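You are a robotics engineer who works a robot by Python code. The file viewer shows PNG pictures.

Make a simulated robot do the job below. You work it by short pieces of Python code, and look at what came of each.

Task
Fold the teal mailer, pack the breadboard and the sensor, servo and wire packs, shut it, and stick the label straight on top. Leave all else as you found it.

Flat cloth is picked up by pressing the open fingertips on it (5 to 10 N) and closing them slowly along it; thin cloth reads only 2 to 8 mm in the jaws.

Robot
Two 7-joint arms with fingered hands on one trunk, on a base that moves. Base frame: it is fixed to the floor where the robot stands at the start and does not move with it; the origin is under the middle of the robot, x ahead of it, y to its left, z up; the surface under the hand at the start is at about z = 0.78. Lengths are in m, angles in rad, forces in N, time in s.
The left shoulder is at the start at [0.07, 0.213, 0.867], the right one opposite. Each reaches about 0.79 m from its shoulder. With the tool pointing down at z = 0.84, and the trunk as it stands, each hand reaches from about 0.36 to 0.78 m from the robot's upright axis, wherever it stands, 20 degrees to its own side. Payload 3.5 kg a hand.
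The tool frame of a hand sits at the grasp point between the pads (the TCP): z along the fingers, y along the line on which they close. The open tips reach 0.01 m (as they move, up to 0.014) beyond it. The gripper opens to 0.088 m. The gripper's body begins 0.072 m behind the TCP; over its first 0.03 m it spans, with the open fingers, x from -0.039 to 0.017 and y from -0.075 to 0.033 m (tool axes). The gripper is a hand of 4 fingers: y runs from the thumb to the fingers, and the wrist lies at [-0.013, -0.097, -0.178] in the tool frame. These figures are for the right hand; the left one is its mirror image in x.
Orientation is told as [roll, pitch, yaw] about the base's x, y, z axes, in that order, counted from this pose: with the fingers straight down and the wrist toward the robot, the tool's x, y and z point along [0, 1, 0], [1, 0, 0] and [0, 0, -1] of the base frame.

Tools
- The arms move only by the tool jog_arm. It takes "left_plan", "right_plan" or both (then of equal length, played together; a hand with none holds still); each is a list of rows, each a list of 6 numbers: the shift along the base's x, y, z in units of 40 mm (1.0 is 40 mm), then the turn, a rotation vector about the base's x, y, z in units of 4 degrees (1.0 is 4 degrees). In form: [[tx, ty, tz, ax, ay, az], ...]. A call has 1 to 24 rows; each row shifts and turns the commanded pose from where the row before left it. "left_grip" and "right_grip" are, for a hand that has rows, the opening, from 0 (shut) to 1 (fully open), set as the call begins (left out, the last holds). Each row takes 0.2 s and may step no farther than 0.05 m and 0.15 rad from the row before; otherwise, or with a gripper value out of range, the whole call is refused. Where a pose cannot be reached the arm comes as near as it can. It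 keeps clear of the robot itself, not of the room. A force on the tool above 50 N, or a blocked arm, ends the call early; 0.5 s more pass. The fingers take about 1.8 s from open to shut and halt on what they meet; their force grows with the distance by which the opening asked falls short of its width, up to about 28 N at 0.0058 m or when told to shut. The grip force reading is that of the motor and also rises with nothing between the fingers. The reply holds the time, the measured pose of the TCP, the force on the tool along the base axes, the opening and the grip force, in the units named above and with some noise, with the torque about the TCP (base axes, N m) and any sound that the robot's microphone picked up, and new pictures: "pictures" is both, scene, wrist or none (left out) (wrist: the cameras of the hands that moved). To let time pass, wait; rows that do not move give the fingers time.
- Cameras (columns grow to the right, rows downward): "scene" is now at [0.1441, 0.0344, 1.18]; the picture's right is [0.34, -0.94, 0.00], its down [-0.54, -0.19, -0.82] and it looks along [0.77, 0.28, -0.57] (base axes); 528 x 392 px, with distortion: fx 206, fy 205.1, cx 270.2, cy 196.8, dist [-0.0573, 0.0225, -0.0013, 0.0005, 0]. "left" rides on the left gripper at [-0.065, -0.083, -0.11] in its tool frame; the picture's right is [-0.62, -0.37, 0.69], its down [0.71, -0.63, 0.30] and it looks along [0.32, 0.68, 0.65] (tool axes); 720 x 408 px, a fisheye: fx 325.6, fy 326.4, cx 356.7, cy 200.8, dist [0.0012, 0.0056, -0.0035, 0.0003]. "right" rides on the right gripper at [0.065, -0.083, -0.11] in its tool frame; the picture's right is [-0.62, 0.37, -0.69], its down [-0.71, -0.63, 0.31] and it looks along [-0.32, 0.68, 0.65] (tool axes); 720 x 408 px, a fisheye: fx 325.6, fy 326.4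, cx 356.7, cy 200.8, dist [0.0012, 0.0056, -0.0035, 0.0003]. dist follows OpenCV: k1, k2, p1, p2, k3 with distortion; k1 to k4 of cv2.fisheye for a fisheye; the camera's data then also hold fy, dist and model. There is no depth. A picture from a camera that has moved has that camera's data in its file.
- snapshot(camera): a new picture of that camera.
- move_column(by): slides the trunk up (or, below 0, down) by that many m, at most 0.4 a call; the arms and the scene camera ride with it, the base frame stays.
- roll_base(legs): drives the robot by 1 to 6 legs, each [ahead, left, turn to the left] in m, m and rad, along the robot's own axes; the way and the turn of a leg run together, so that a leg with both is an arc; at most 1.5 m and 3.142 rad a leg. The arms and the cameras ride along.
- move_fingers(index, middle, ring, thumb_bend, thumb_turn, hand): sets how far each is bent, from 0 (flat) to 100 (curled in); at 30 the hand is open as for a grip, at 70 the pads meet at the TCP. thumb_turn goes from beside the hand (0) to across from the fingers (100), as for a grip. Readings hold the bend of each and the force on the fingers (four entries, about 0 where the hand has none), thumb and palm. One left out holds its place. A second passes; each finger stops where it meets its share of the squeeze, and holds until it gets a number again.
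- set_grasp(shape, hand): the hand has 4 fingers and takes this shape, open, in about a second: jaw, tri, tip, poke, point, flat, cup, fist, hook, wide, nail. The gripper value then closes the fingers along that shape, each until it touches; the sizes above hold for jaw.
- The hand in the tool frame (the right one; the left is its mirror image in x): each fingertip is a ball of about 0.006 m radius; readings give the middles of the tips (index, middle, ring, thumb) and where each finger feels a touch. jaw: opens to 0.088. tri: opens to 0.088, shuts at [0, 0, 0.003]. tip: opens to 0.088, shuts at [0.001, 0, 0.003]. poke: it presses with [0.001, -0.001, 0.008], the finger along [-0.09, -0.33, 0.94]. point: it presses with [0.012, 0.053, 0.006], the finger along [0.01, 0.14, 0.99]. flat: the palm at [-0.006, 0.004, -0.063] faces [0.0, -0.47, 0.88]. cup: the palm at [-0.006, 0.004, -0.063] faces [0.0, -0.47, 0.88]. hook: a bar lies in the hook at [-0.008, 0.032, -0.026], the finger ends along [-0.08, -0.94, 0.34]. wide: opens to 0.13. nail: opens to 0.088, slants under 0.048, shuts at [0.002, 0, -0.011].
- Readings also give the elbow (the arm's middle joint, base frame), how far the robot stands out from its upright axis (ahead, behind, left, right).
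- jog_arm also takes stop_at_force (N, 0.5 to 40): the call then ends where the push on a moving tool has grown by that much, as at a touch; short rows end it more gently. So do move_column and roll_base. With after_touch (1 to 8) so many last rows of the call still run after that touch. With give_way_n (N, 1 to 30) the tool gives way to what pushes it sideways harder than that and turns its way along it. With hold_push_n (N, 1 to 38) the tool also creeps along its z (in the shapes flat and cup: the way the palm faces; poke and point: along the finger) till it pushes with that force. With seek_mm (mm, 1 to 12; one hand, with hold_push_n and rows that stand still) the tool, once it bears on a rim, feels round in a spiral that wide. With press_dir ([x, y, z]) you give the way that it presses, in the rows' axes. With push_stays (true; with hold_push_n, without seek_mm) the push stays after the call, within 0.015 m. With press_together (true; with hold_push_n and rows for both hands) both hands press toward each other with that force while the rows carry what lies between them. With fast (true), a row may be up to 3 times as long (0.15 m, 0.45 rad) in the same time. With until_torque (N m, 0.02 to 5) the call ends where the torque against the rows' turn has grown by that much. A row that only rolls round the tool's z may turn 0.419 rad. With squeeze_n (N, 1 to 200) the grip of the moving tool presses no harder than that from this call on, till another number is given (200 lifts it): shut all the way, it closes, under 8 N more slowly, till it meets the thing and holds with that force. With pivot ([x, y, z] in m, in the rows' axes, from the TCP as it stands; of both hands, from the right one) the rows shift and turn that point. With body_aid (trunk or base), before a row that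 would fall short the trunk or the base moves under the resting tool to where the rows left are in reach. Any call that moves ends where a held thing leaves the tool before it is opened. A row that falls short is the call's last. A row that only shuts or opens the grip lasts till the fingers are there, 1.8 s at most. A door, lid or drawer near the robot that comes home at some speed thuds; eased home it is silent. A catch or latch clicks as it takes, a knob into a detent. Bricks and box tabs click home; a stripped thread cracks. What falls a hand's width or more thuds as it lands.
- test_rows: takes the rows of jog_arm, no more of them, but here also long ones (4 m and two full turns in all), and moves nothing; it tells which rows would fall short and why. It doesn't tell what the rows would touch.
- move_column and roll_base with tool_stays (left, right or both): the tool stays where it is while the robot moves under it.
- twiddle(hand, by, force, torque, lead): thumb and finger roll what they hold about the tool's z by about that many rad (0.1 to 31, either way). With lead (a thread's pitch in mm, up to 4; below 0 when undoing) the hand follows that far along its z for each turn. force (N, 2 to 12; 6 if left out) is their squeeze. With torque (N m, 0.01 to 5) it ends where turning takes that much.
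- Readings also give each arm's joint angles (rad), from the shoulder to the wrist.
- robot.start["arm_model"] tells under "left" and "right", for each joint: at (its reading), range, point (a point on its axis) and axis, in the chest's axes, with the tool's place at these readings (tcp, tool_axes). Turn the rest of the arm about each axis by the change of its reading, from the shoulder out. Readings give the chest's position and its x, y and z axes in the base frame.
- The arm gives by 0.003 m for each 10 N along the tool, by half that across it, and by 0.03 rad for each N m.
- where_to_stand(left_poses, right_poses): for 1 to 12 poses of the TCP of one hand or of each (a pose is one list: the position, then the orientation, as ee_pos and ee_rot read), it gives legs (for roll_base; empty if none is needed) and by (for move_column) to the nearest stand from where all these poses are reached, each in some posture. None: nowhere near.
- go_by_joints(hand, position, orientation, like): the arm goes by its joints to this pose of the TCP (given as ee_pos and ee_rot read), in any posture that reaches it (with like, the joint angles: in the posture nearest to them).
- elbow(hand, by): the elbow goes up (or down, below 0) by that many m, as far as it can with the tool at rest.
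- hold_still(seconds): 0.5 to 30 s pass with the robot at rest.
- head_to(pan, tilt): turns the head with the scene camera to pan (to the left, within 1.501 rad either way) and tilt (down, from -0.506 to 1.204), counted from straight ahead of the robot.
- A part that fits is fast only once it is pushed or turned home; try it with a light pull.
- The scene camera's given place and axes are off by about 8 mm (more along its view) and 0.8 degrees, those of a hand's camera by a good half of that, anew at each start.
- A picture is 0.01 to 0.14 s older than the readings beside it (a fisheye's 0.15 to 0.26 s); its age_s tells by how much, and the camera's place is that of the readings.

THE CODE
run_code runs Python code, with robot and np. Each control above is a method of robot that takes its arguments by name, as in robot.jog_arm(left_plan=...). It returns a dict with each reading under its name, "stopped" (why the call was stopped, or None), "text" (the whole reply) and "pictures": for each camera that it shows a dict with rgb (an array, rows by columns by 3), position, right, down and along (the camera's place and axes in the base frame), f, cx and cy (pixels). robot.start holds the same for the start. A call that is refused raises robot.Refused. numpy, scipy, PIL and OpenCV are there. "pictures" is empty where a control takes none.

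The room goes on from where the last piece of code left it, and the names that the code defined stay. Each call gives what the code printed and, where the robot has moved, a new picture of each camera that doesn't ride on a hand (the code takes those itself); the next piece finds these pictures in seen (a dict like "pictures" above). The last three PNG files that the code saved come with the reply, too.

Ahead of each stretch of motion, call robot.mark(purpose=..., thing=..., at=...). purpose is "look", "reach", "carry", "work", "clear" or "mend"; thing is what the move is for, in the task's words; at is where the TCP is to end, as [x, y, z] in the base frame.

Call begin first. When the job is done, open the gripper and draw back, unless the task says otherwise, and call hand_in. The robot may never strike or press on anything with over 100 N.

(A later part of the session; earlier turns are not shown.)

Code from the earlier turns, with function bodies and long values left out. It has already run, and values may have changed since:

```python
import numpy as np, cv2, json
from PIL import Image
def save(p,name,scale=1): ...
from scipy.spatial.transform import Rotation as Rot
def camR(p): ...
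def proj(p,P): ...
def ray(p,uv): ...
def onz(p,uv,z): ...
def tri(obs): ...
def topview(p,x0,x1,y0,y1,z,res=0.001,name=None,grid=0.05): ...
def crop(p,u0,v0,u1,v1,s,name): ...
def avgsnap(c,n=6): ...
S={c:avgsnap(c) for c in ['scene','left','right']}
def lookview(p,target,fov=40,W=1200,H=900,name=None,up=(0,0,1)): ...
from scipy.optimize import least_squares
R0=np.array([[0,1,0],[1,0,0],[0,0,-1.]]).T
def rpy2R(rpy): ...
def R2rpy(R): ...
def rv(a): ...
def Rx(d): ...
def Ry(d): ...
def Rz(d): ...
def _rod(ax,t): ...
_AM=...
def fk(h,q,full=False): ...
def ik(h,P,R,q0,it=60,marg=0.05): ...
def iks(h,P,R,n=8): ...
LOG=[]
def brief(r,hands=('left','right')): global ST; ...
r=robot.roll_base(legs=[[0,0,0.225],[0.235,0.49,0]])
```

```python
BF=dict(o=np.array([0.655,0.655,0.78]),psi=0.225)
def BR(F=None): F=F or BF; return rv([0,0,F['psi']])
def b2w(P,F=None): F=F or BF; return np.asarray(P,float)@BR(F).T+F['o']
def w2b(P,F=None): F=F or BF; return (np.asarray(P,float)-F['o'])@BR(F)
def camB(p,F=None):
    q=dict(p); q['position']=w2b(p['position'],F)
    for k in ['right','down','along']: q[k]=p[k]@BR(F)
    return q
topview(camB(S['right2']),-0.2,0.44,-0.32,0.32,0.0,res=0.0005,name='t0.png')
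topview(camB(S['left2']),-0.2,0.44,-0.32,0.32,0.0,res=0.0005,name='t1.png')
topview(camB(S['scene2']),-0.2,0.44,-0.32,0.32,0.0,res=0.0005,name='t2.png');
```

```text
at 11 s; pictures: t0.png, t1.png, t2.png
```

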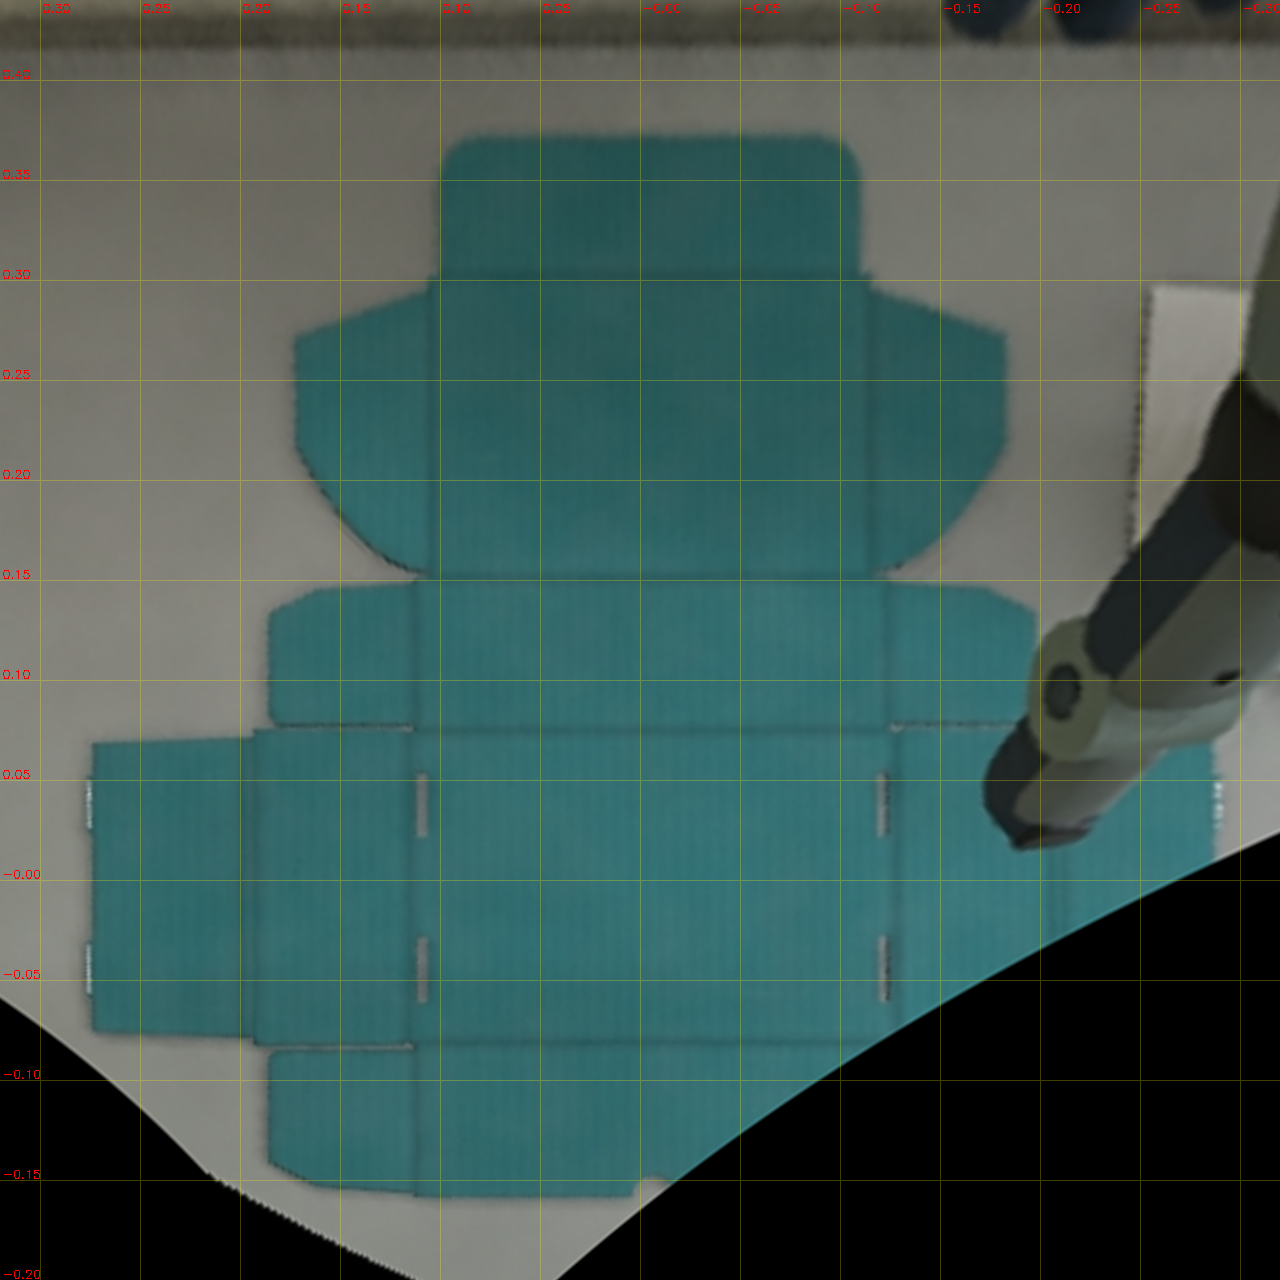

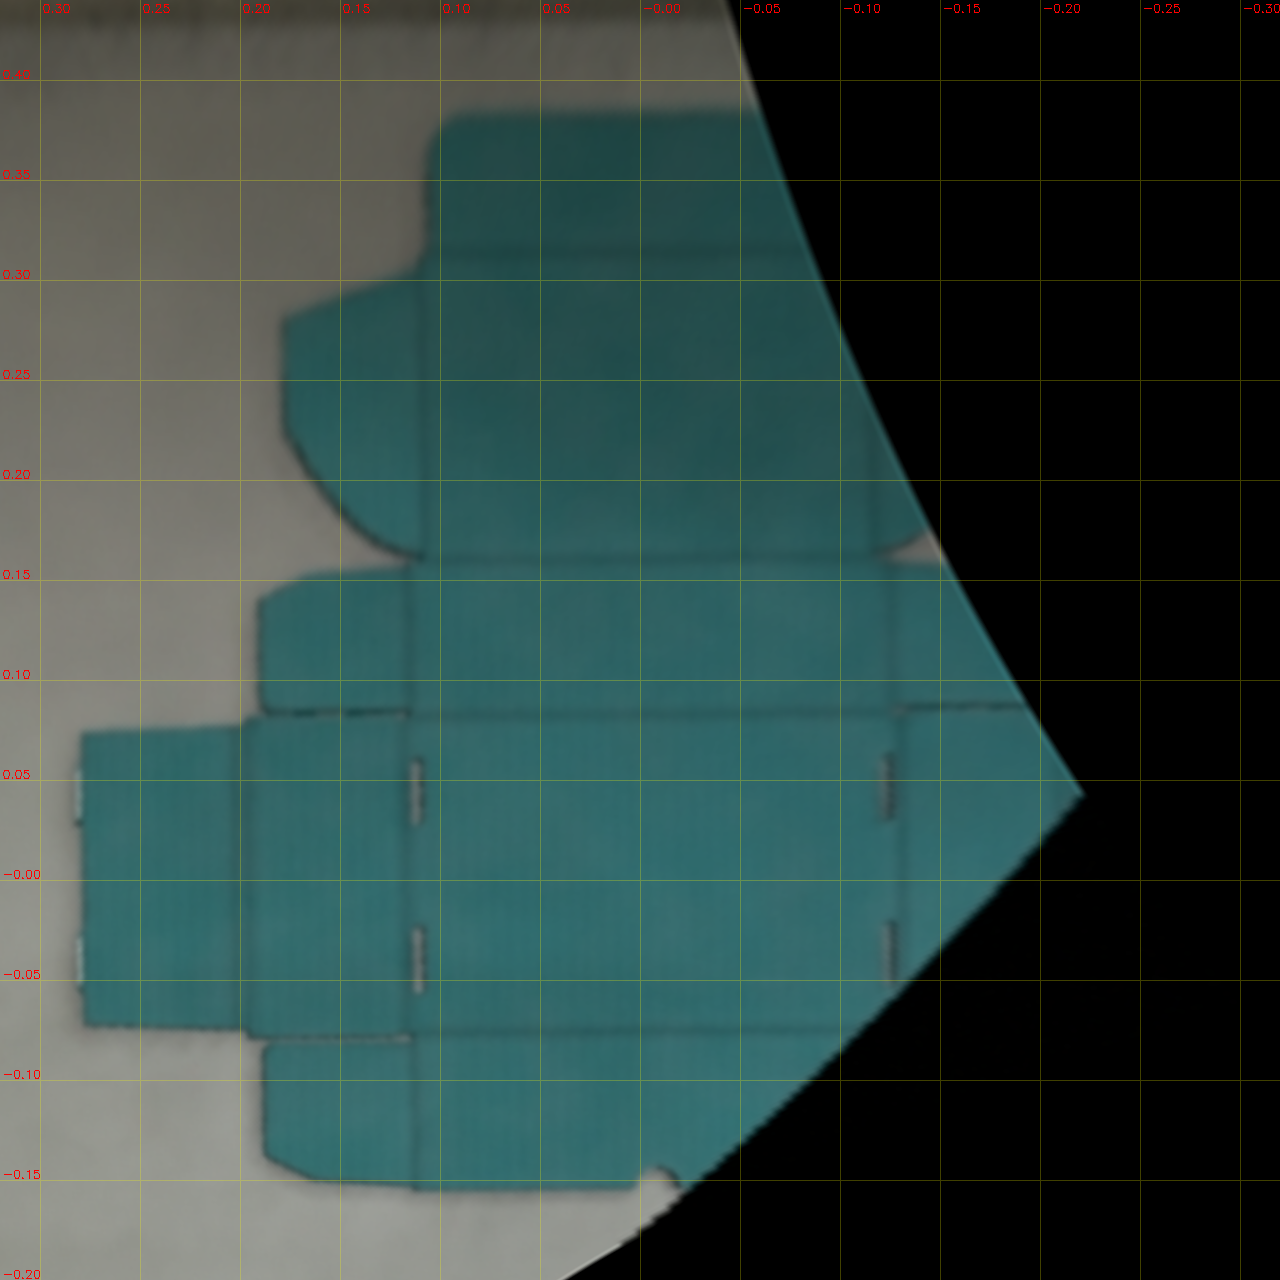

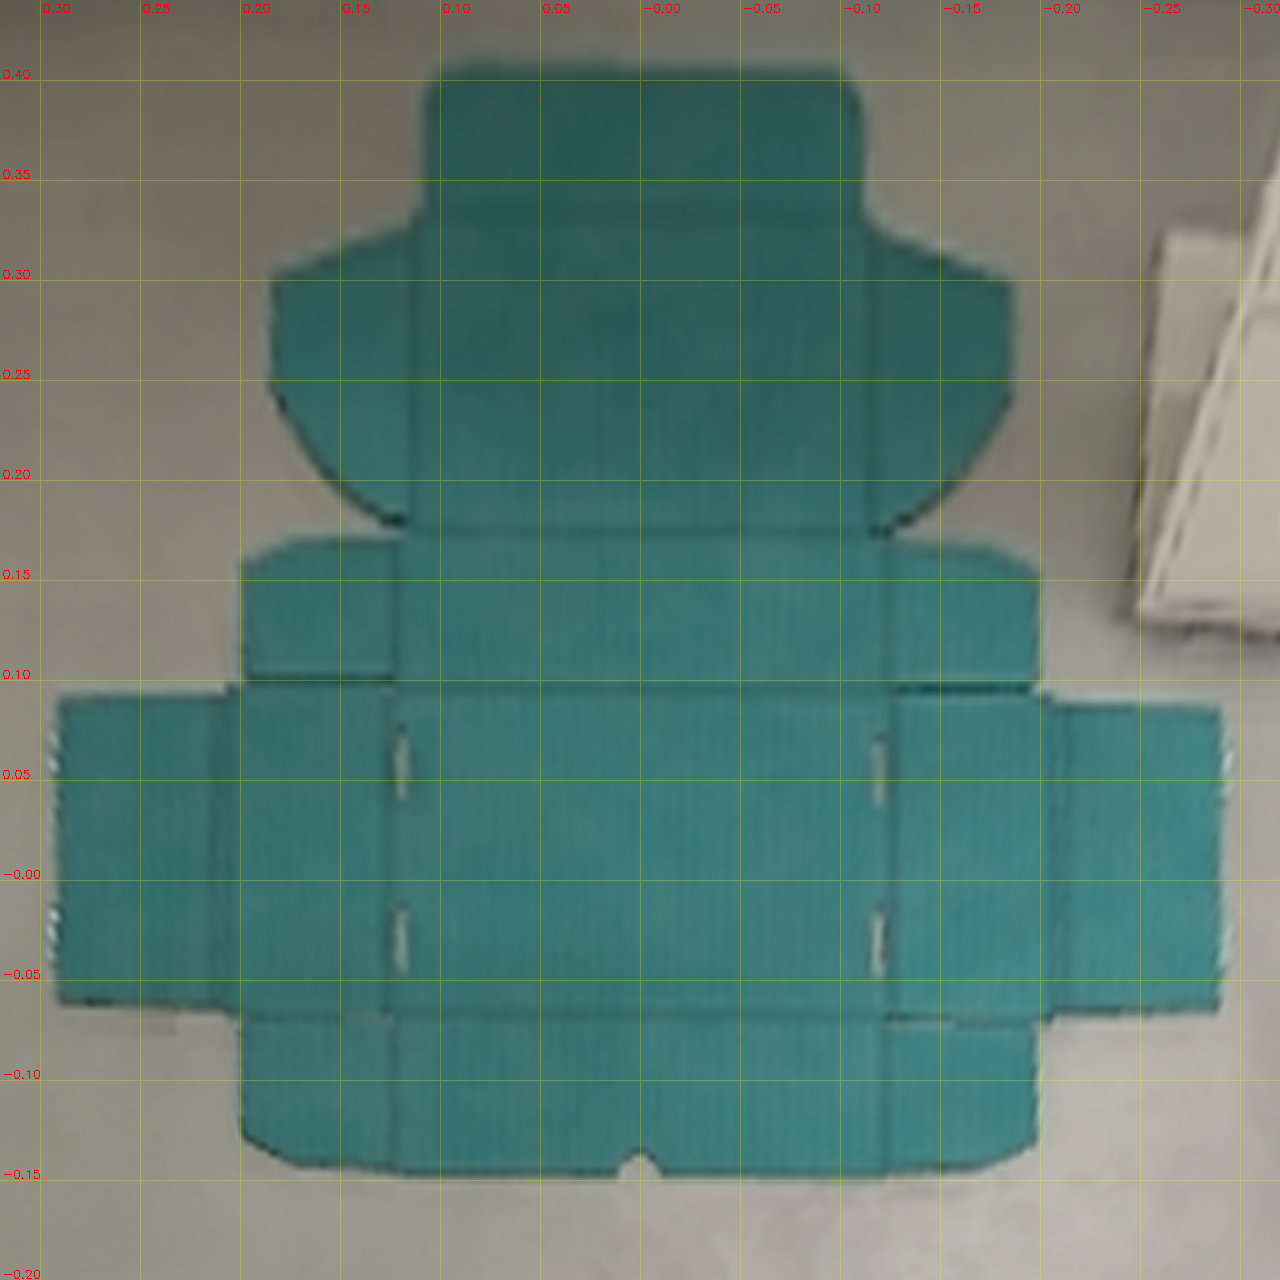

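```python
CAL={c:np.zeros(6) for c in ['scene','left','right']}
def kind(name): return 'scene' if name.startswith('scene') else ('left' if name.startswith('left') else 'right')
def cor(p,c,cal=None):
    x=(cal or CAL)[c]; M=camR(p); q=dict(p)
    q['position']=p['position']+x[:3]@M
    M2=rv(x[3:])@M
    q['right'],q['down'],q['along']=M2
    return q
def patch(p,P,half=0.02,res=0.0005,psi=0.225):
    n=int(half/res); a=np.arange(n,-n-1,-1)*res
    X,Y=np.meshgrid(a,a,indexing='ij')
    G=np.stack([X,Y,0*X],-1)@rv([0,0,psi]).T+P
    uv=proj(p,G).astype(np.float32)
    H,W=p['rgb'].shape[:2]
    ok=(uv[...,0].min()>1)&(uv[...,0].max()<W-2)&(uv[...,1].min()>1)&(uv[...,1].max()<H-2)
    im=cv2.remap(p['rgb'].astype(np.float32),uv[...,0],uv[...,1],cv2.INTER_CUBIC)
    return im,ok
def feat(im): 
    g=np.log(im[...,0]+12)
    return g.astype(np.float32)
def match(pa,Pa,pb,Pb,half=0.014,search=0.012,res=0.0005,psi=0.225):
    A,oka=patch(pa,Pa,half,res,psi); B,okb=patch(pb,Pb,half+search,res,psi)
    if not(oka and okb): return None,0
    m=cv2.matchTemplate(feat(B),feat(A),cv2.TM_CCOEFF_NORMED)
    i,j=np.unravel_index(m.argmax(),m.shape)
    if i in(0,m.shape[0]-1) or j in (0,m.shape[1]-1): return None,0
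    di=0.5*(m[i-1,j]-m[i+1,j])/(m[i-1,j]-2*m[i,j]+m[i+1,j]); dj=0.5*(m[i,j-1]-m[i,j+1])/(m[i,j-1]-2*m[i,j]+m[i,j+1])
    c=(m.shape[0]-1)/2
    d=np.array([-(i+di-c)*res,-(j+dj-c)*res,0])@rv([0,0,psi]).T
    return proj(pb,Pb+d),m[i,j]
px=[(93,743),(93,1031),(240,735),(254,1044),(270,612),(275,1165),(295,338),(430,290),(450,145),(850,145),(1005,336),(873,290),(895,575),(405,575),(1030,608),(421,805),(421,970),(883,805),(883,970),(640,1185)]
PB=np.array([[0.44-r*0.0005,0.32-c*0.0005,0] for c,r in px])
PW=b2w(PB); UV0=proj(S['right2'],PW)
# rough start for the scene camera: tilt
CAL['scene'][3]=0
OBS=[(i,'right2',UV0[i]) for i in range(len(PW))]
views=['left2','scene2','scene_d','scene_l','scene','left1','left','right1']
for v in views:
    n=0
    for i in range(len(PW)):
        off=np.zeros(3)
        if kind(v)=='scene': off=(PW[i]-S[v]['position'])*0.045; off[2]=0
        uv,sc=match(S['right2'],PW[i],S[v],PW[i]+off,search=0.02 if kind(v)=='scene' else 0.014)
        if sc>0.88: OBS.append((i,v,uv)); n+=1
    print(v,n)
def ba(OBS,PW,zprior=(0.78,0.02),extra=None):
    n=len(PW); names=sorted(set(o[1] for o in OBS))
    grp={v:(np.array([o[0] for o in OBS if o[1]==v]),np.array([o[2] for o in OBS if o[1]==v])) for v in names}
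    def un(x): return {'scene':x[0:6],'left':x[6:12],'right':x[12:18]},x[18],x[19:].reshape(-1,2)
    def f(x,show=False):
        cal,z,XY=un(x); P=np.c_[XY,np.full(n,z)]; res=[]
        for v,(idx,uv) in grp.items():
            e=proj(cor(S[v],kind(v),cal),P[idx])-uv; res.append(e.ravel()/0.5)
            if show: print(v,len(idx),'med',np.median(np.linalg.norm(e,axis=1)).round(2),'max',np.linalg.norm(e,axis=1).max().round(2))
        res+= [cal['scene']/np.r_[.005,.005,.009,[.009]*3],cal['left']/np.r_[[.003]*3,[.005]*3],cal['right']/np.r_[[.003]*3,[.005]*3],[(z-zprior[0])/zprior[1]]]
        if extra: res.append(extra(cal,show))
        return np.concatenate(res)
    x0=np.r_[CAL['scene'],CAL['left'],CAL['right'],PW[0,2],PW[:,:2].ravel()]
    s=least_squares(f,x0,loss='soft_l1',x_scale=0.005); f(s.x,True)
    cal,z,XY=un(s.x); C=np.linalg.inv(s.jac.T@s.jac); print('sd',np.sqrt(np.diag(C))[:21])
    return cal,np.c_[XY,np.full(n,z)]
cal,PW1=ba(OBS,PW); print(cal); print(w2b(PW1)-PB)
```

```text
left2 12
scene2 16
scene_d 12
scene_l 9
scene 10
left1 6
left 6
right1 0
left 6 med 0.7 max 3.14
left1 6 med 0.6 max 0.74
left2 12 med 0.24 max 0.55
right2 20 med 0.1 max 0.7
scene 10 med 0.27 max 0.42
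scene2 16 med 0.17 max 0.36
scene_d 12 med 0.18 max 0.4
scene_l 9 med 0.22 max 4.92
sd [0.0025 0.0024 0.002  0.0021 0.0013 0.0011 0.0022 0.0024 0.002  0.0021 0.0025 0.0012 0.0033 0.0027 0.002  0.0033 0.004  0.003  0.0025 0.0015 0.0023]
{'scene': array([0.0058, 0.0047, 0.009 , 0.0034, 0.0007, 0.0086]), 'left': array([ 0.0016,  0.0026,  0.0012, -0.0109,  0.004 , -0.0037]), 'right': array([ 0.0042, -0.0052, -0.0034, -0.0039, -0.0047, -0.002 ])}
[[ 0.0077  0.0051 -0.0003]
 [ 0.0055  0.0048 -0.0003]
 [ 0.0079  0.0041 -0.0003]
 [ 0.0049  0.004  -0.0003]
 [ 0.0092  0.0038 -0.0003]
 [ 0.0048  0.0033 -0.0003]
 [ 0.0121  0.0034 -0.0003]
 [ 0.0127  0.0024 -0.0003]
 [ 0.0144  0.0022 -0.0003]
 [ 0.0145 -0.0013 -0.0003]
 [ 0.0123 -0.0029 -0.0003]
 [ 0.0132 -0.0033 -0.0003]
 [ 0.009  -0.0017 -0.0003]
 [ 0.0095  0.003  -0.0003]
 [ 0.0095 -0.0023 -0.0003]
 [ 0.0073  0.0026 -0.0003]
 [ 0.0059  0.0026 -0.0003]
 [ 0.0072 -0.001  -0.0003]
 [ 0.0063 -0.001  -0.0003]
 [ 0.0045  0.001  -0.0003]]
at 11 s; pictures: none, as the robot has not moved
```

```python
CAL=cal; PW=PW1
def snap(c,n=3):
    p=avgsnap(c,n); q=cor(p,c); q['raw']=p; return q
Pb=w2b(PW)
sl=Pb[[15,16,17,18]]; c=sl.mean(0); d=(sl[0]+sl[1]-sl[2]-sl[3]); dpsi=-np.arctan2(d[0],d[1])
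print(c,dpsi)
BF=dict(o=b2w(c),psi=BF['psi']+dpsi); print(BF); print(np.c_[np.arange(20),w2b(PW)])
topview(camB(cor(S['right2'],'right')),-0.2,0.2,-0.3,0.3,0.0,res=0.0004,name='t0.png',grid=0.02)
robot.mark(purpose='reach',thing='front wall of the mailer',at=list(b2w([-0.16,-0.06,0.03])))
r=robot.set_grasp(shape='nail',hand='right'); brief(r,['right']); print(r['right_fingertips'],r['right_bend'])
p=snap('right'); save(p,'s1.png',2)
```

```text
[ 0.0029 -0.0052 -0.0003] 0.0005758522470189546
{'o': array([0.659 , 0.6506, 0.7797]), 'psi': np.float64(0.22557585224701895)}
[[ 0.      0.0735  0.2838  0.    ]
 [ 1.     -0.0727  0.2836  0.    ]
 [ 2.      0.0776  0.2092  0.    ]
 [ 3.     -0.0798  0.2023  0.    ]
 [ 4.      0.1404  0.1939  0.    ]
 [ 5.     -0.1405  0.1911  0.    ]
 [ 6.      0.2803  0.181   0.    ]
 [ 7.      0.3048  0.1124  0.    ]
 [ 8.      0.379   0.1022  0.    ]
 [ 9.      0.3791 -0.1013  0.    ]
 [10.      0.2813 -0.1803  0.    ]
 [11.      0.3053 -0.1147  0.    ]
 [12.      0.1586 -0.1241  0.    ]
 [13.      0.1592  0.1257  0.    ]
 [14.      0.1425 -0.1922  0.    ]
 [15.      0.0419  0.1173  0.    ]
 [16.     -0.0419  0.1173  0.    ]
 [17.      0.0417 -0.1173  0.    ]
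 [18.     -0.0417 -0.1173  0.    ]
 [19.     -0.1509  0.0063  0.    ]]
t=11.4 stopped=None
  right [0.6655 0.6759 1.1586] [-0.002  0.003  0.223] F [0.4, -0.5, 0.0] w 0.0862 ff [0.0, 0.0, 0.0, 0.0, 0.1, 0.0] elb [0.361, 0.4677, 1.2952]
[[0.0, 0.0484, 0.0013], [-0.0073, -0.0032, -0.0357], [-0.0203, -0.0069, -0.0422], [0.0003, -0.0498, 0.001]] [31.0, 90.0, 92.0, 33.0, 97.0]
at 11 s; pictures: scene, t0.png, s1.png
```

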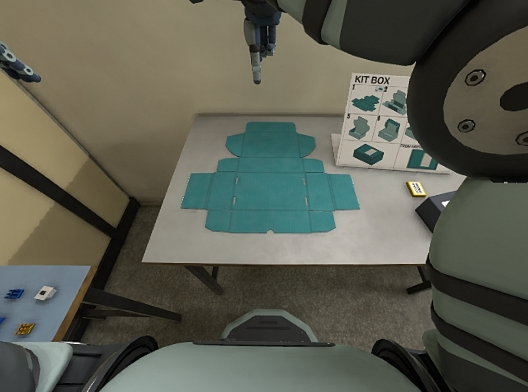

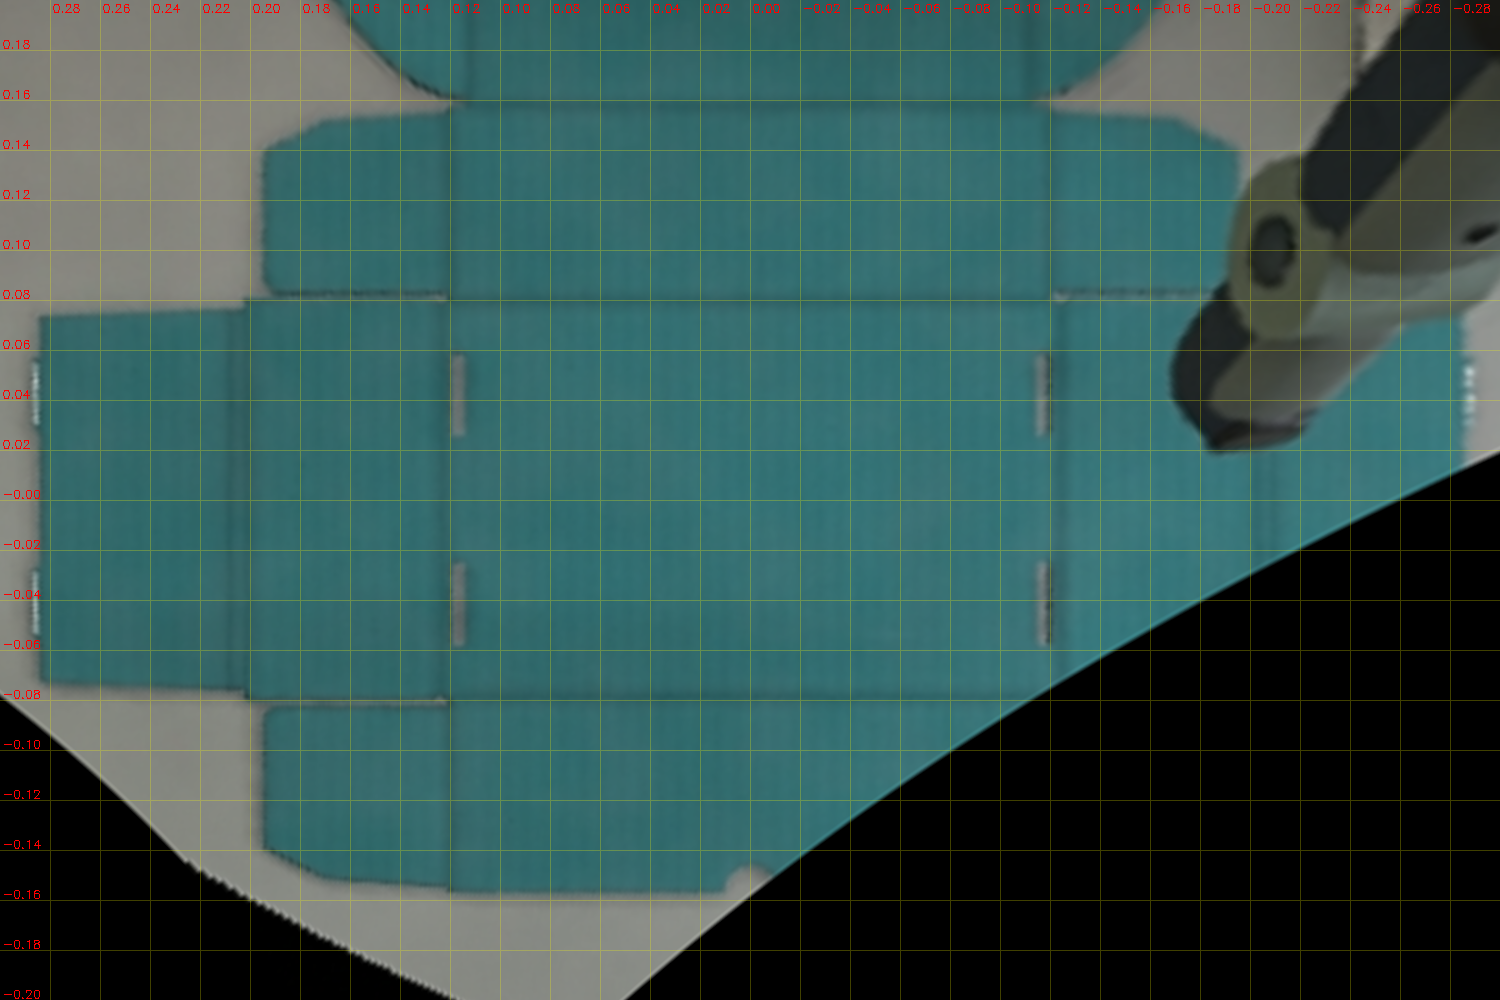

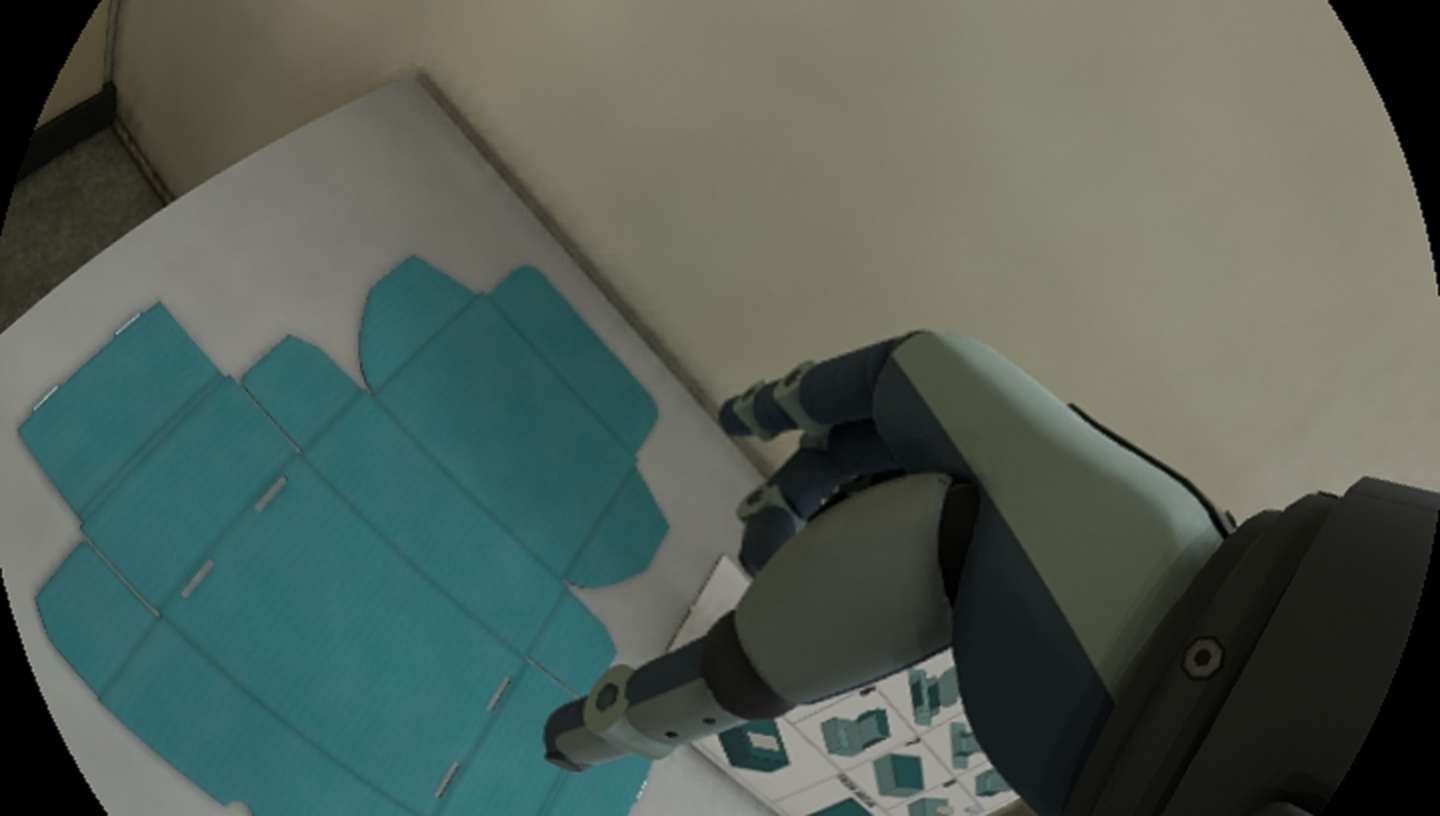

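```python
from scipy.spatial.transform import Slerp
def ori(yaw,tilt=0,roll=0): return Rz(yaw)@Ry(-tilt)@Rx(roll)@R0      # in the box frame
def poseW(h,r=None): r=r or ST; return np.array(r[h+'_ee_pos']),rpy2R(r[h+'_ee_rot'])
def poseB(h,r=None): P,R=poseW(h,r); return w2b(P),BR().T@R
def tipsB(h,r=None): r=r or ST; P,R=poseB(h,r); return P+np.array(r[h+'_fingertips'])@R.T
def forceB(h,r=None): r=r or ST; return np.array(r[h+'_contact_force'])@BR()
def angs(R):
    e=Rot.from_matrix(R@R0.T).as_euler('ZYX',degrees=True); return np.round([e[0],-e[1],e[2]],1)
def densify(start,wps,blend=0.0):
    pts=[start]+[(np.array(P,float),R) for P,R in wps]
    Ps=np.array([p for p,_ in pts]); Rs=Rot.from_matrix(np.array([R for _,R in pts]))
    seg=np.maximum(np.linalg.norm(np.diff(Ps,axis=0),axis=1),0.3*(Rs[1:]*Rs[:-1].inv()).magnitude())+1e-7
    s=np.r_[0,np.cumsum(seg)]; t=np.linspace(0,s[-1],400); t[-1]=s[-1]
    P=np.stack([np.interp(t,s,Ps[:,k]) for k in range(3)],1); Q=Slerp(s,Rs)(t)
    if blend>0 and len(pts)>2:
        k=int(min(150,blend/s[-1]*400)); 
        if k>1:
            ext=np.r_[2*P[0]-P[k:0:-1],P,2*P[-1]-P[-2:-k-2:-1]]; w=np.hanning(2*k+1); w/=w.sum()
            P=np.stack([np.convolve(ext[:,j],w,'valid') for j in range(3)],1)
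    return t,P,Q
def sample(start,wps,n,blend=0,ease=True):
    t,P,Q=densify(start,wps,blend); u=np.arange(1,n+1)/n
    if ease and n>=4: u=0.5*u+0.5*(0.5-0.5*np.cos(np.pi*u))
    tt=np.minimum(u*t[-1],t[-1])
    return [(np.array([np.interp(x,t,P[:,k]) for k in range(3)]),R) for x,R in zip(tt,Slerp(t,Q)(tt).as_matrix())]
def torows(start,seq):
    rows=[]; P0,Ra=start
    for P,R in seq:
        rows.append([float(x) for x in np.r_[BR()@(P-P0)/0.04,BR()@Rot.from_matrix(R@Ra.T).as_rotvec()/np.radians(4)]]); P0,Ra=P,R
    return rows
CMD={}
def startpose(h):
    P,R=poseB(h)
    if h in CMD:
        Pc,Rc=w2b(CMD[h][0]),BR().T@CMD[h][1]
        if np.linalg.norm(Pc-P)<0.006 and Rot.from_matrix(Rc@R.T).magnitude()<0.04: return Pc,Rc
    return P,R
def plan(L=None,R=None,step=0.03,blend=0.03,n=None,ease=True):
    W={h:w for h,w in (('left',L),('right',R)) if w is not None}
    st={h:startpose(h) for h in W}
    if n is None: n=max(int(np.ceil(densify(st[h],w)[0][-1]/step)) for h,w in W.items()); n=max(n,1)
    seq={h:sample(st[h],w,n,blend,ease) for h,w in W.items()}
    return st,seq
def test(L=None,R=None,**k):
    st,seq=plan(L,R,**k); n=len(list(seq.values())[0])
    if n>24: st,seq=plan(L,R,**{**k,'n':24})
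    r=robot.test_rows(**{h+'_plan':torows(st[h],seq[h]) for h in seq}); print(n,'rows:',r['text'])
def show(r,hands=('left','right')):
    global ST
    ST=r; LOG.append({k:v for k,v in r.items() if k!='pictures'})
    print('t=%.1f stopped=%s'%(r['time_s'],r['stopped']))
    for h in hands:
        P,R=poseB(h); print(' ',h,P,angs(R),'F',forceB(h).round(1),'w',r[h+'_width'],'ff',r[h+'_finger forces'],'elb',w2b(r[h+'_elbow']).round(2))
    for line in r['text'].split('\n'):
        k=line.split(':')[0]
        if not (k.startswith('left_') or k.startswith('right_') or k in('time_s','trunk travel left (down, up)','robot x, y, heading','stands out','chest position','chest axes','head pan, tilt')) or 'touch' in k: print('  >>',line)
def go(L=None,R=None,step=0.03,blend=0.03,n=None,ease=True,lg=None,rg=None,still=0,quiet=False,**kw):
    global ST
    st,seq=plan(L,R,step,blend,n,ease)
    rows={h:torows(st[h],seq[h])+[[0.]*6]*still for h in seq}; N=len(list(rows.values())[0])
    nc=int(np.ceil(N/24)); ch=int(np.ceil(N/nc))
    for i in range(0,N,ch):
        a={h+'_plan':rows[h][i:i+ch] for h in rows}
        if i==0 and lg is not None: a['left_grip']=lg
        if i==0 and rg is not None: a['right_grip']=rg
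        r=robot.jog_arm(**a,**kw); ST=r
        if r['stopped']: break
    for h in seq:
        if r['stopped'] or 'hold_push_n' in kw or 'give_way_n' in kw: CMD.pop(h,None)
        else: CMD[h]=(b2w(seq[h][-1][0]),BR()@seq[h][-1][1])
    if not quiet: show(r,list(seq))
    return r
def mark(purpose,thing,at): robot.mark(purpose=purpose,thing=thing,at=[float(x) for x in b2w(at)])
print(poseB('left')[0],angs(poseB('left')[1]),poseB('right')[0],angs(poseB('right')[1]))
print(w2b(ST['chest position']))
Lw=[([0.0,0.16,0.16],ori(-55)),([0.015,0.06,0.035],ori(-80))]
Rw=[([-0.09,-0.06,0.2],ori(20,5)),([-0.15,-0.06,0.05],ori(20,20))]
test(Lw,Rw)
```

```text
[-0.1317  0.3801  0.4034] [-0.3 -0.  -0.1] [0.012  0.0232 0.3789] [-0.1 -0.2 -0.1]
[-0.5486  0.0051  0.2758]
18 rows: right hand would fall short: row 16, 17, 18 (row 16: joint 4 at its end (1 is at the shoulder); short by 0.009 m and 0.017 rad; the last pose is in reach with the trunk moved by 0.05 m; with body_aid the robot looks for a place from which the rows are in reach)
left fingertips at the last pose, as now bent (base frame): [[0.674, 0.664, 0.813], [0.687, 0.668, 0.812], [0.7, 0.674, 0.815], [0.64, 0.757, 0.814]]
right fingertips at the last pose, as now bent (base frame): [[0.562, 0.583, 0.844], [0.516, 0.543, 0.862], [0.517, 0.529, 0.868], [0.485, 0.533, 0.812]]
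at 11 s; pictures: scene
```

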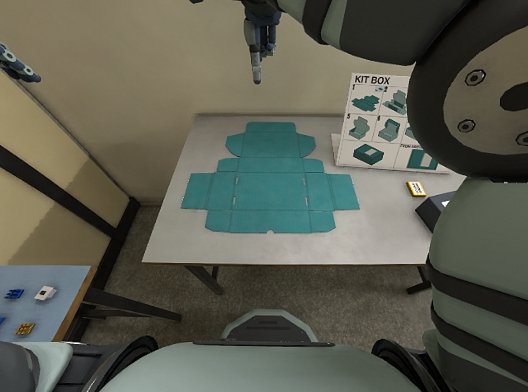

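```python
def chestB():
    return w2b(ST['chest position']), BR().T@np.array(ST['chest axes']).T
def follow(h,seq,dz=0,dx=0,dy=0,q0=None,verbose=True):
    c,Rc=chestB(); c=c+[dx,dy,dz]; Rc=Rot.from_matrix(Rc).as_matrix()
    q=np.array(ST[h+'_joint angles']) if q0 is None else q0; m=_AM[h]; out=[]
    for P,R in seq:
        q,e=ik(h,Rc.T@(P-c),Rc.T@R,q,marg=0.02); _,_,pts,_=fk(h,q,True)
        out.append((q,e,pts@Rc.T+c))
    if verbose:
        for q,e,pts in out[::max(1,len(out)//4)]+[out[-1]]: print('  q',q.round(2),'err %.4f'%e,'elb',pts[3].round(2),'w5',pts[4].round(2))
    return out
Lw=[([-0.02,0.18,0.2],ori(-55)),([0.015,0.07,0.06],ori(-80))]
Rw=[([-0.08,-0.05,0.22],ori(25,0)),([-0.13,-0.05,0.09],ori(30,8))]
test(Lw,Rw)
mark('reach','front wall of the mailer',[-0.13,-0.05,0.09])
r=go(Lw,Rw,lg=0.6,rg=0.45,blend=0.1)
print(r['right_fingertips'],r['right_bend'],r['left_fingertips'],r['left_joint angles'],r['right_joint angles'])
for c in ['scene','left','right']: S[c+'3']=avgsnap(c)
save(S['scene3'],'s1.png',3); save(S['left3'],'s2.png',2); save(S['right3'],'s3.png',2)
```

```text
17 rows: every row is in reach
left fingertips at the last pose, as now bent (base frame): [[0.671, 0.674, 0.838], [0.685, 0.678, 0.837], [0.697, 0.684, 0.84], [0.637, 0.767, 0.839]]
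right fingertips at the last pose, as now bent (base frame): [[0.576, 0.605, 0.875], [0.541, 0.561, 0.905], [0.546, 0.548, 0.911], [0.505, 0.538, 0.862]]
t=15.9 stopped=None
  left [0.0138 0.0696 0.0587] [-79.7  -0.1   0.2] F [ 0.   0.2 -0.3] w 0.0539 ff [0.1, 0.1, 0.0, 0.1, 0.0, 0.1] elb [-0.21  0.17  0.39]
  right [-0.1317 -0.0501  0.09  ] [30.   8.  -0.1] F [-0.2 -0.1  0.5] w 0.0404 ff [0.0, 0.0, 0.1, 0.0, 0.0, 0.1] elb [-0.28 -0.3   0.47]
  >> left joints allow a turn about the tool's z of: [0.349, -0.524]
  >> right joints allow a turn about the tool's z of: [1.396, -2.967]
[[0.0016, 0.0257, -0.011], [-0.0077, -0.0038, -0.0399], [-0.021, -0.0062, -0.0463], [0.0005, -0.0273, -0.0109]] [60.0, 93.0, 95.0, 39.0, 100.0] [[-0.0047, 0.0318, 0.003], [0.0095, 0.0328, 0.0028], [0.0216, 0.0327, -0.0001], [0.0001, -0.0331, 0.0022]] [2.059, -0.18, -0.353, 1.201, -1.133, -0.339, -0.649] [2.426, 0.379, 0.735, 2.41, 0.49, 0.504, -0.335]
at 16 s; pictures: scene, s1.png, s2.png, s3.png
```

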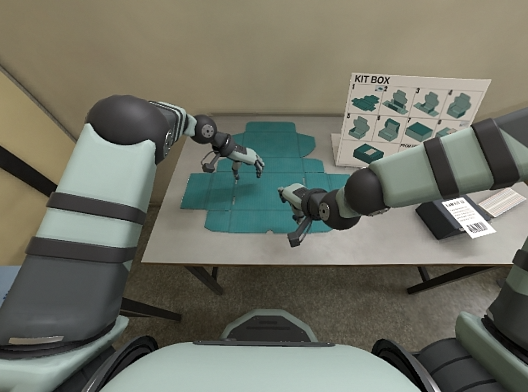

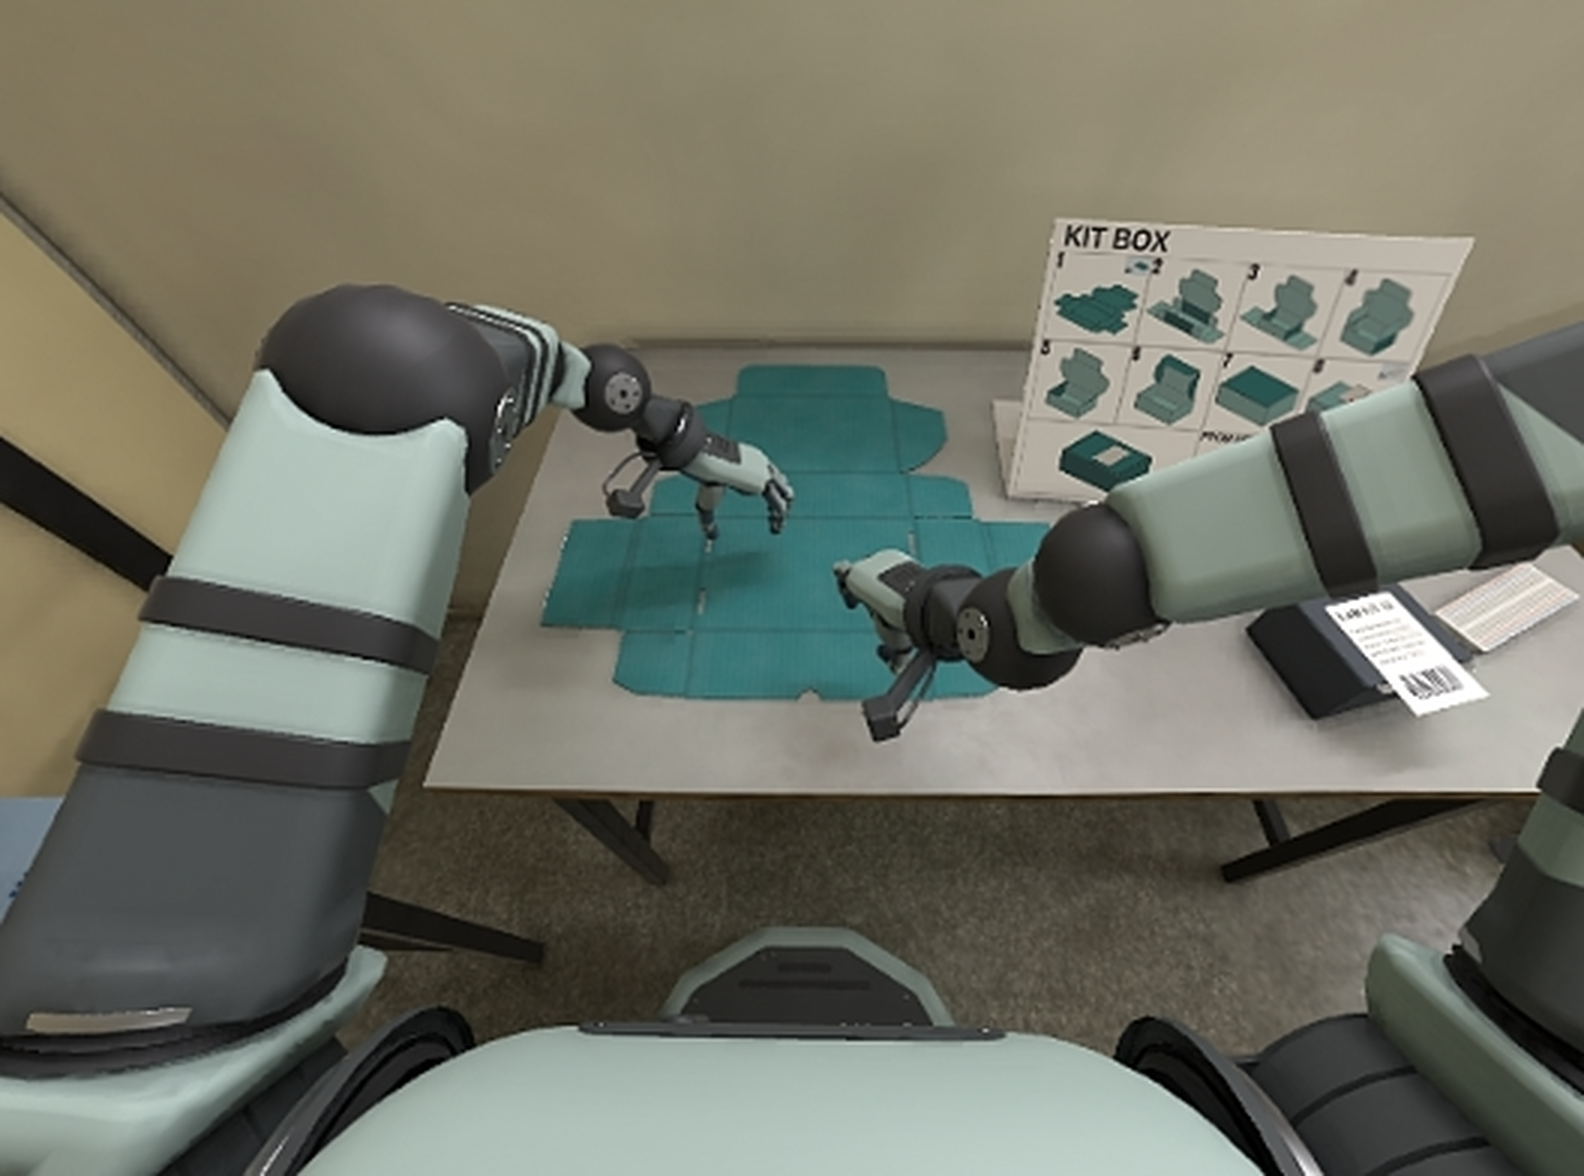

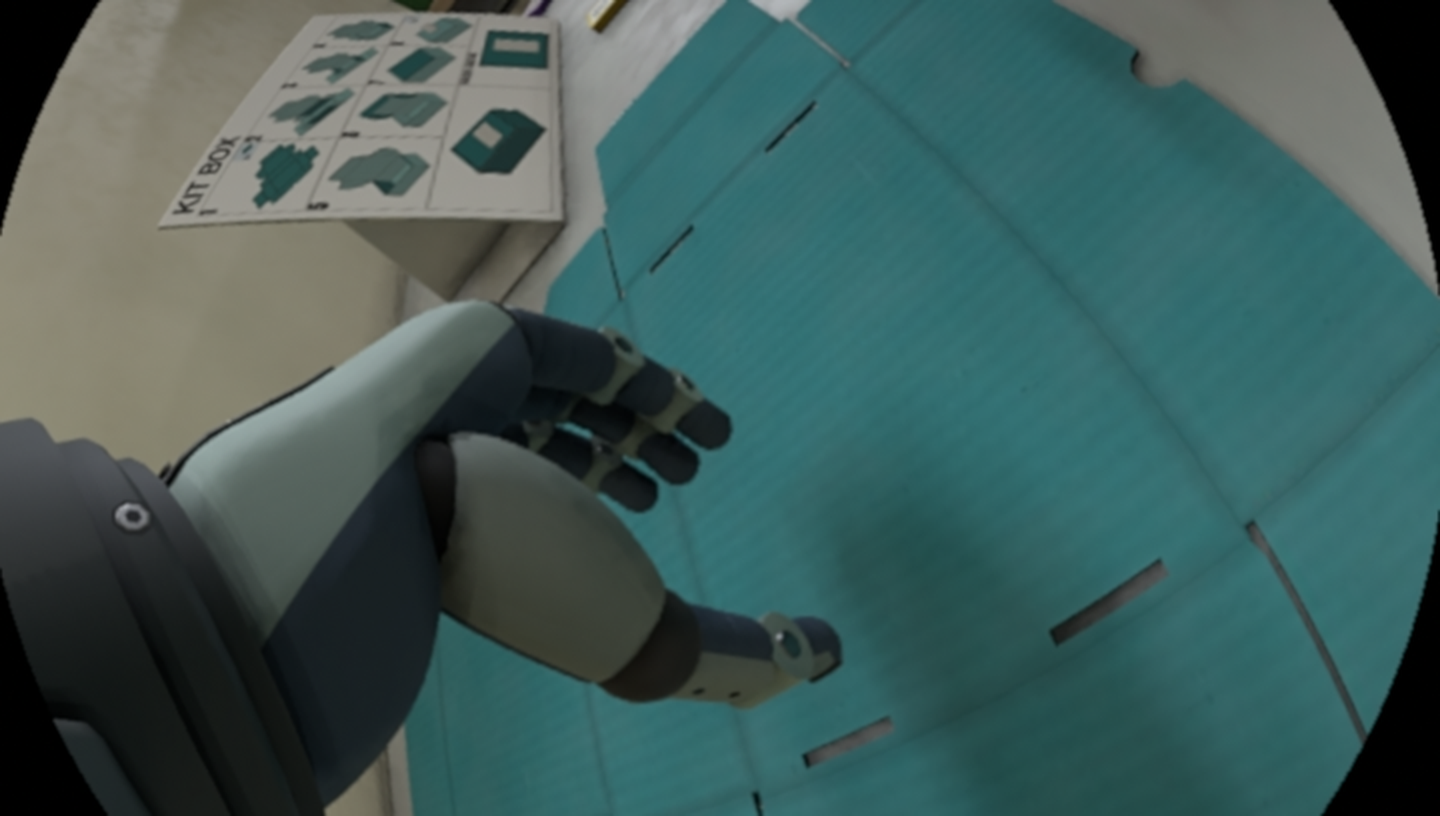

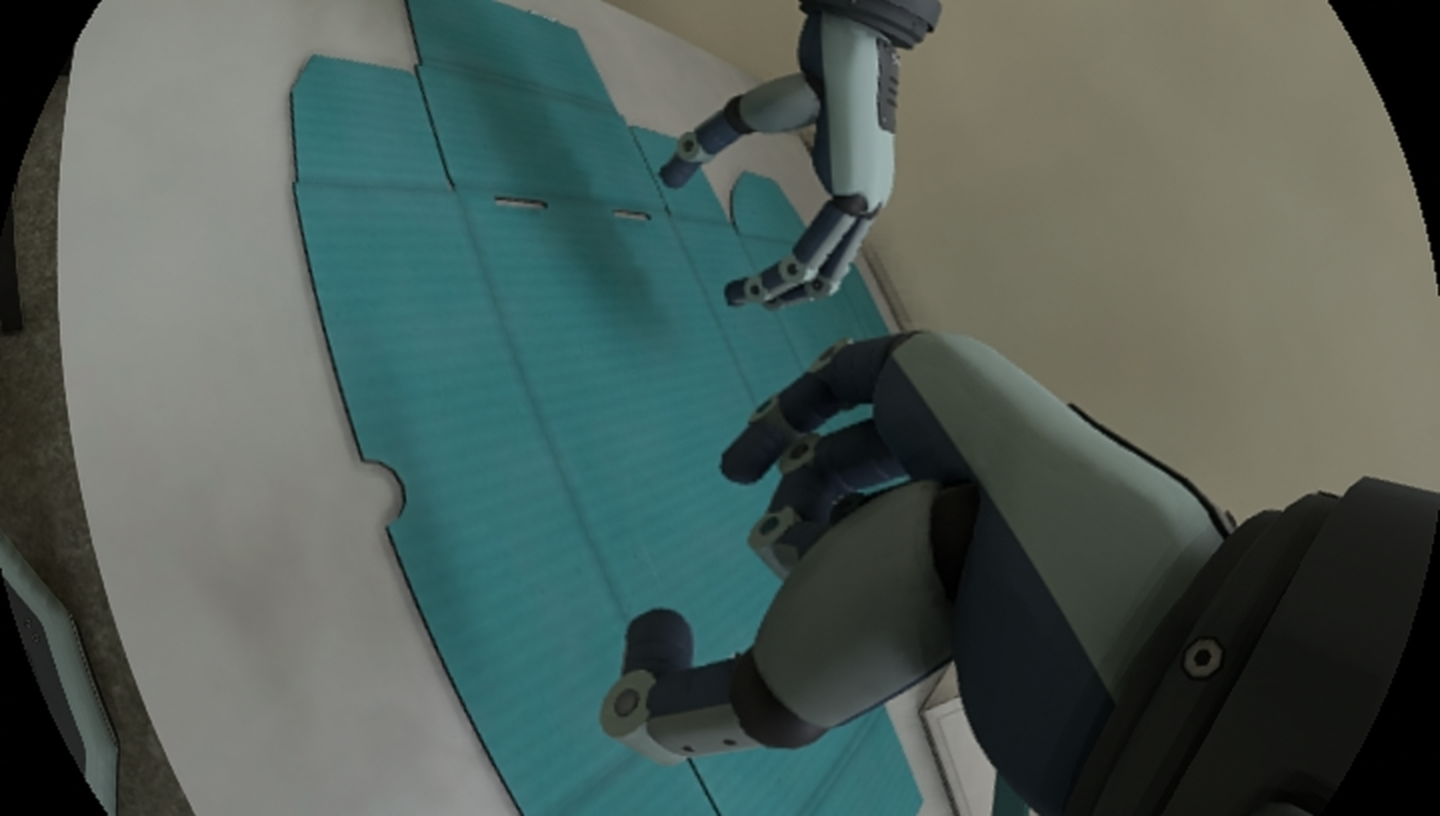

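```python
ST3=ST
for v in ['left3','right3','scene3']:
    n=0
    for i in range(len(PW)):
        uv,sc=match(cor(S['right2'],'right'),PW[i],cor(S[v],kind(v)),PW[i],search=0.008)
        if sc>0.86: OBS.append((i,v,uv)); n+=1
    print(v,n)
OBS=[o for o in OBS if np.linalg.norm(proj(cor(S[o[1]],kind(o[1])),PW[o[0]])-o[2])<(2 if o[1][-1]!='3' else 12)]
cal,PW1=ba(OBS,PW); print(cal); print(w2b(PW1)[[15,16,17,18,19]])
def overlay(p,pts,name,box=None,s=3,rad=None,lines=None):
    H,W=p['rgb'].shape[:2]; box=box or (0,0,W,H); u0,v0,u1,v1=box
    im=cv2.resize(p['rgb'][v0:v1,u0:u1],None,fx=s,fy=s,interpolation=cv2.INTER_CUBIC)
    T=lambda uv:(int(round((uv[0]-u0+0.5)*s)),int(round((uv[1]-v0+0.5)*s)))
    for P in pts:
        uv=proj(p,P)
        if uv[0]<-1000: continue
        cv2.circle(im,T(uv),2,(255,0,0),-1)
        if rad: cv2.circle(im,T(uv),int(rad/np.linalg.norm(P-p['position'])*p['f']*s),(255,255,0),1)
    for A,B in (lines or []):
        uv=proj(p,np.linspace(A,B,12))
        for a,b in zip(uv[:-1],uv[1:]):
            if a[0]>-1000 and b[0]>-1000: cv2.line(im,T(a),T(b),(255,60,60),1)
    Image.fromarray(im).save(name)
tips=np.r_[b2w(tipsB('left')),b2w(tipsB('right'))]
overlay(cor(S['right3'],'right',cal),tips,'s1.png',(280,60,460,400),4,0.006)
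overlay(cor(S['left3'],'left',cal),tips,'s2.png',(260,140,460,380),5,0.006)
overlay(cor(S['scene3'],'scene',cal),tips,'s3.png',(200,130,330,250),8,0.006)
```

```text
left3 1
right3 5
scene3 12
left 5 med 0.32 max 0.86
left1 6 med 0.74 max 0.84
left2 12 med 0.28 max 0.62
left3 1 med 0.96 max 0.96
right2 20 med 0.2 max 0.8
right3 5 med 0.5 max 0.92
scene 10 med 0.24 max 0.35
scene2 16 med 0.24 max 0.44
scene3 12 med 0.25 max 1.02
scene_d 12 med 0.19 max 0.38
scene_l 8 med 0.27 max 0.43
sd [0.0017 0.0021 0.0018 0.002  0.0011 0.0009 0.002  0.0017 0.0016 0.0021 0.0024 0.0011 0.0019 0.0017 0.0016 0.0024 0.0024 0.002  0.002  0.001  0.0015]
{'scene': array([0.0061, 0.0053, 0.0086, 0.0031, 0.001 , 0.0087]), 'left': array([ 0.0023,  0.0026,  0.0002, -0.0111,  0.0039, -0.0042]), 'right': array([ 0.0009, -0.0076, -0.0047,  0.0002, -0.0097,  0.0041])}
[[ 0.0409  0.1166  0.0008]
 [-0.0431  0.117   0.0008]
 [ 0.0406 -0.1176  0.0008]
 [-0.0429 -0.1178  0.0008]
 [-0.1518  0.0063  0.0008]]
at 16 s; pictures: s1.png, s2.png, s3.png
```

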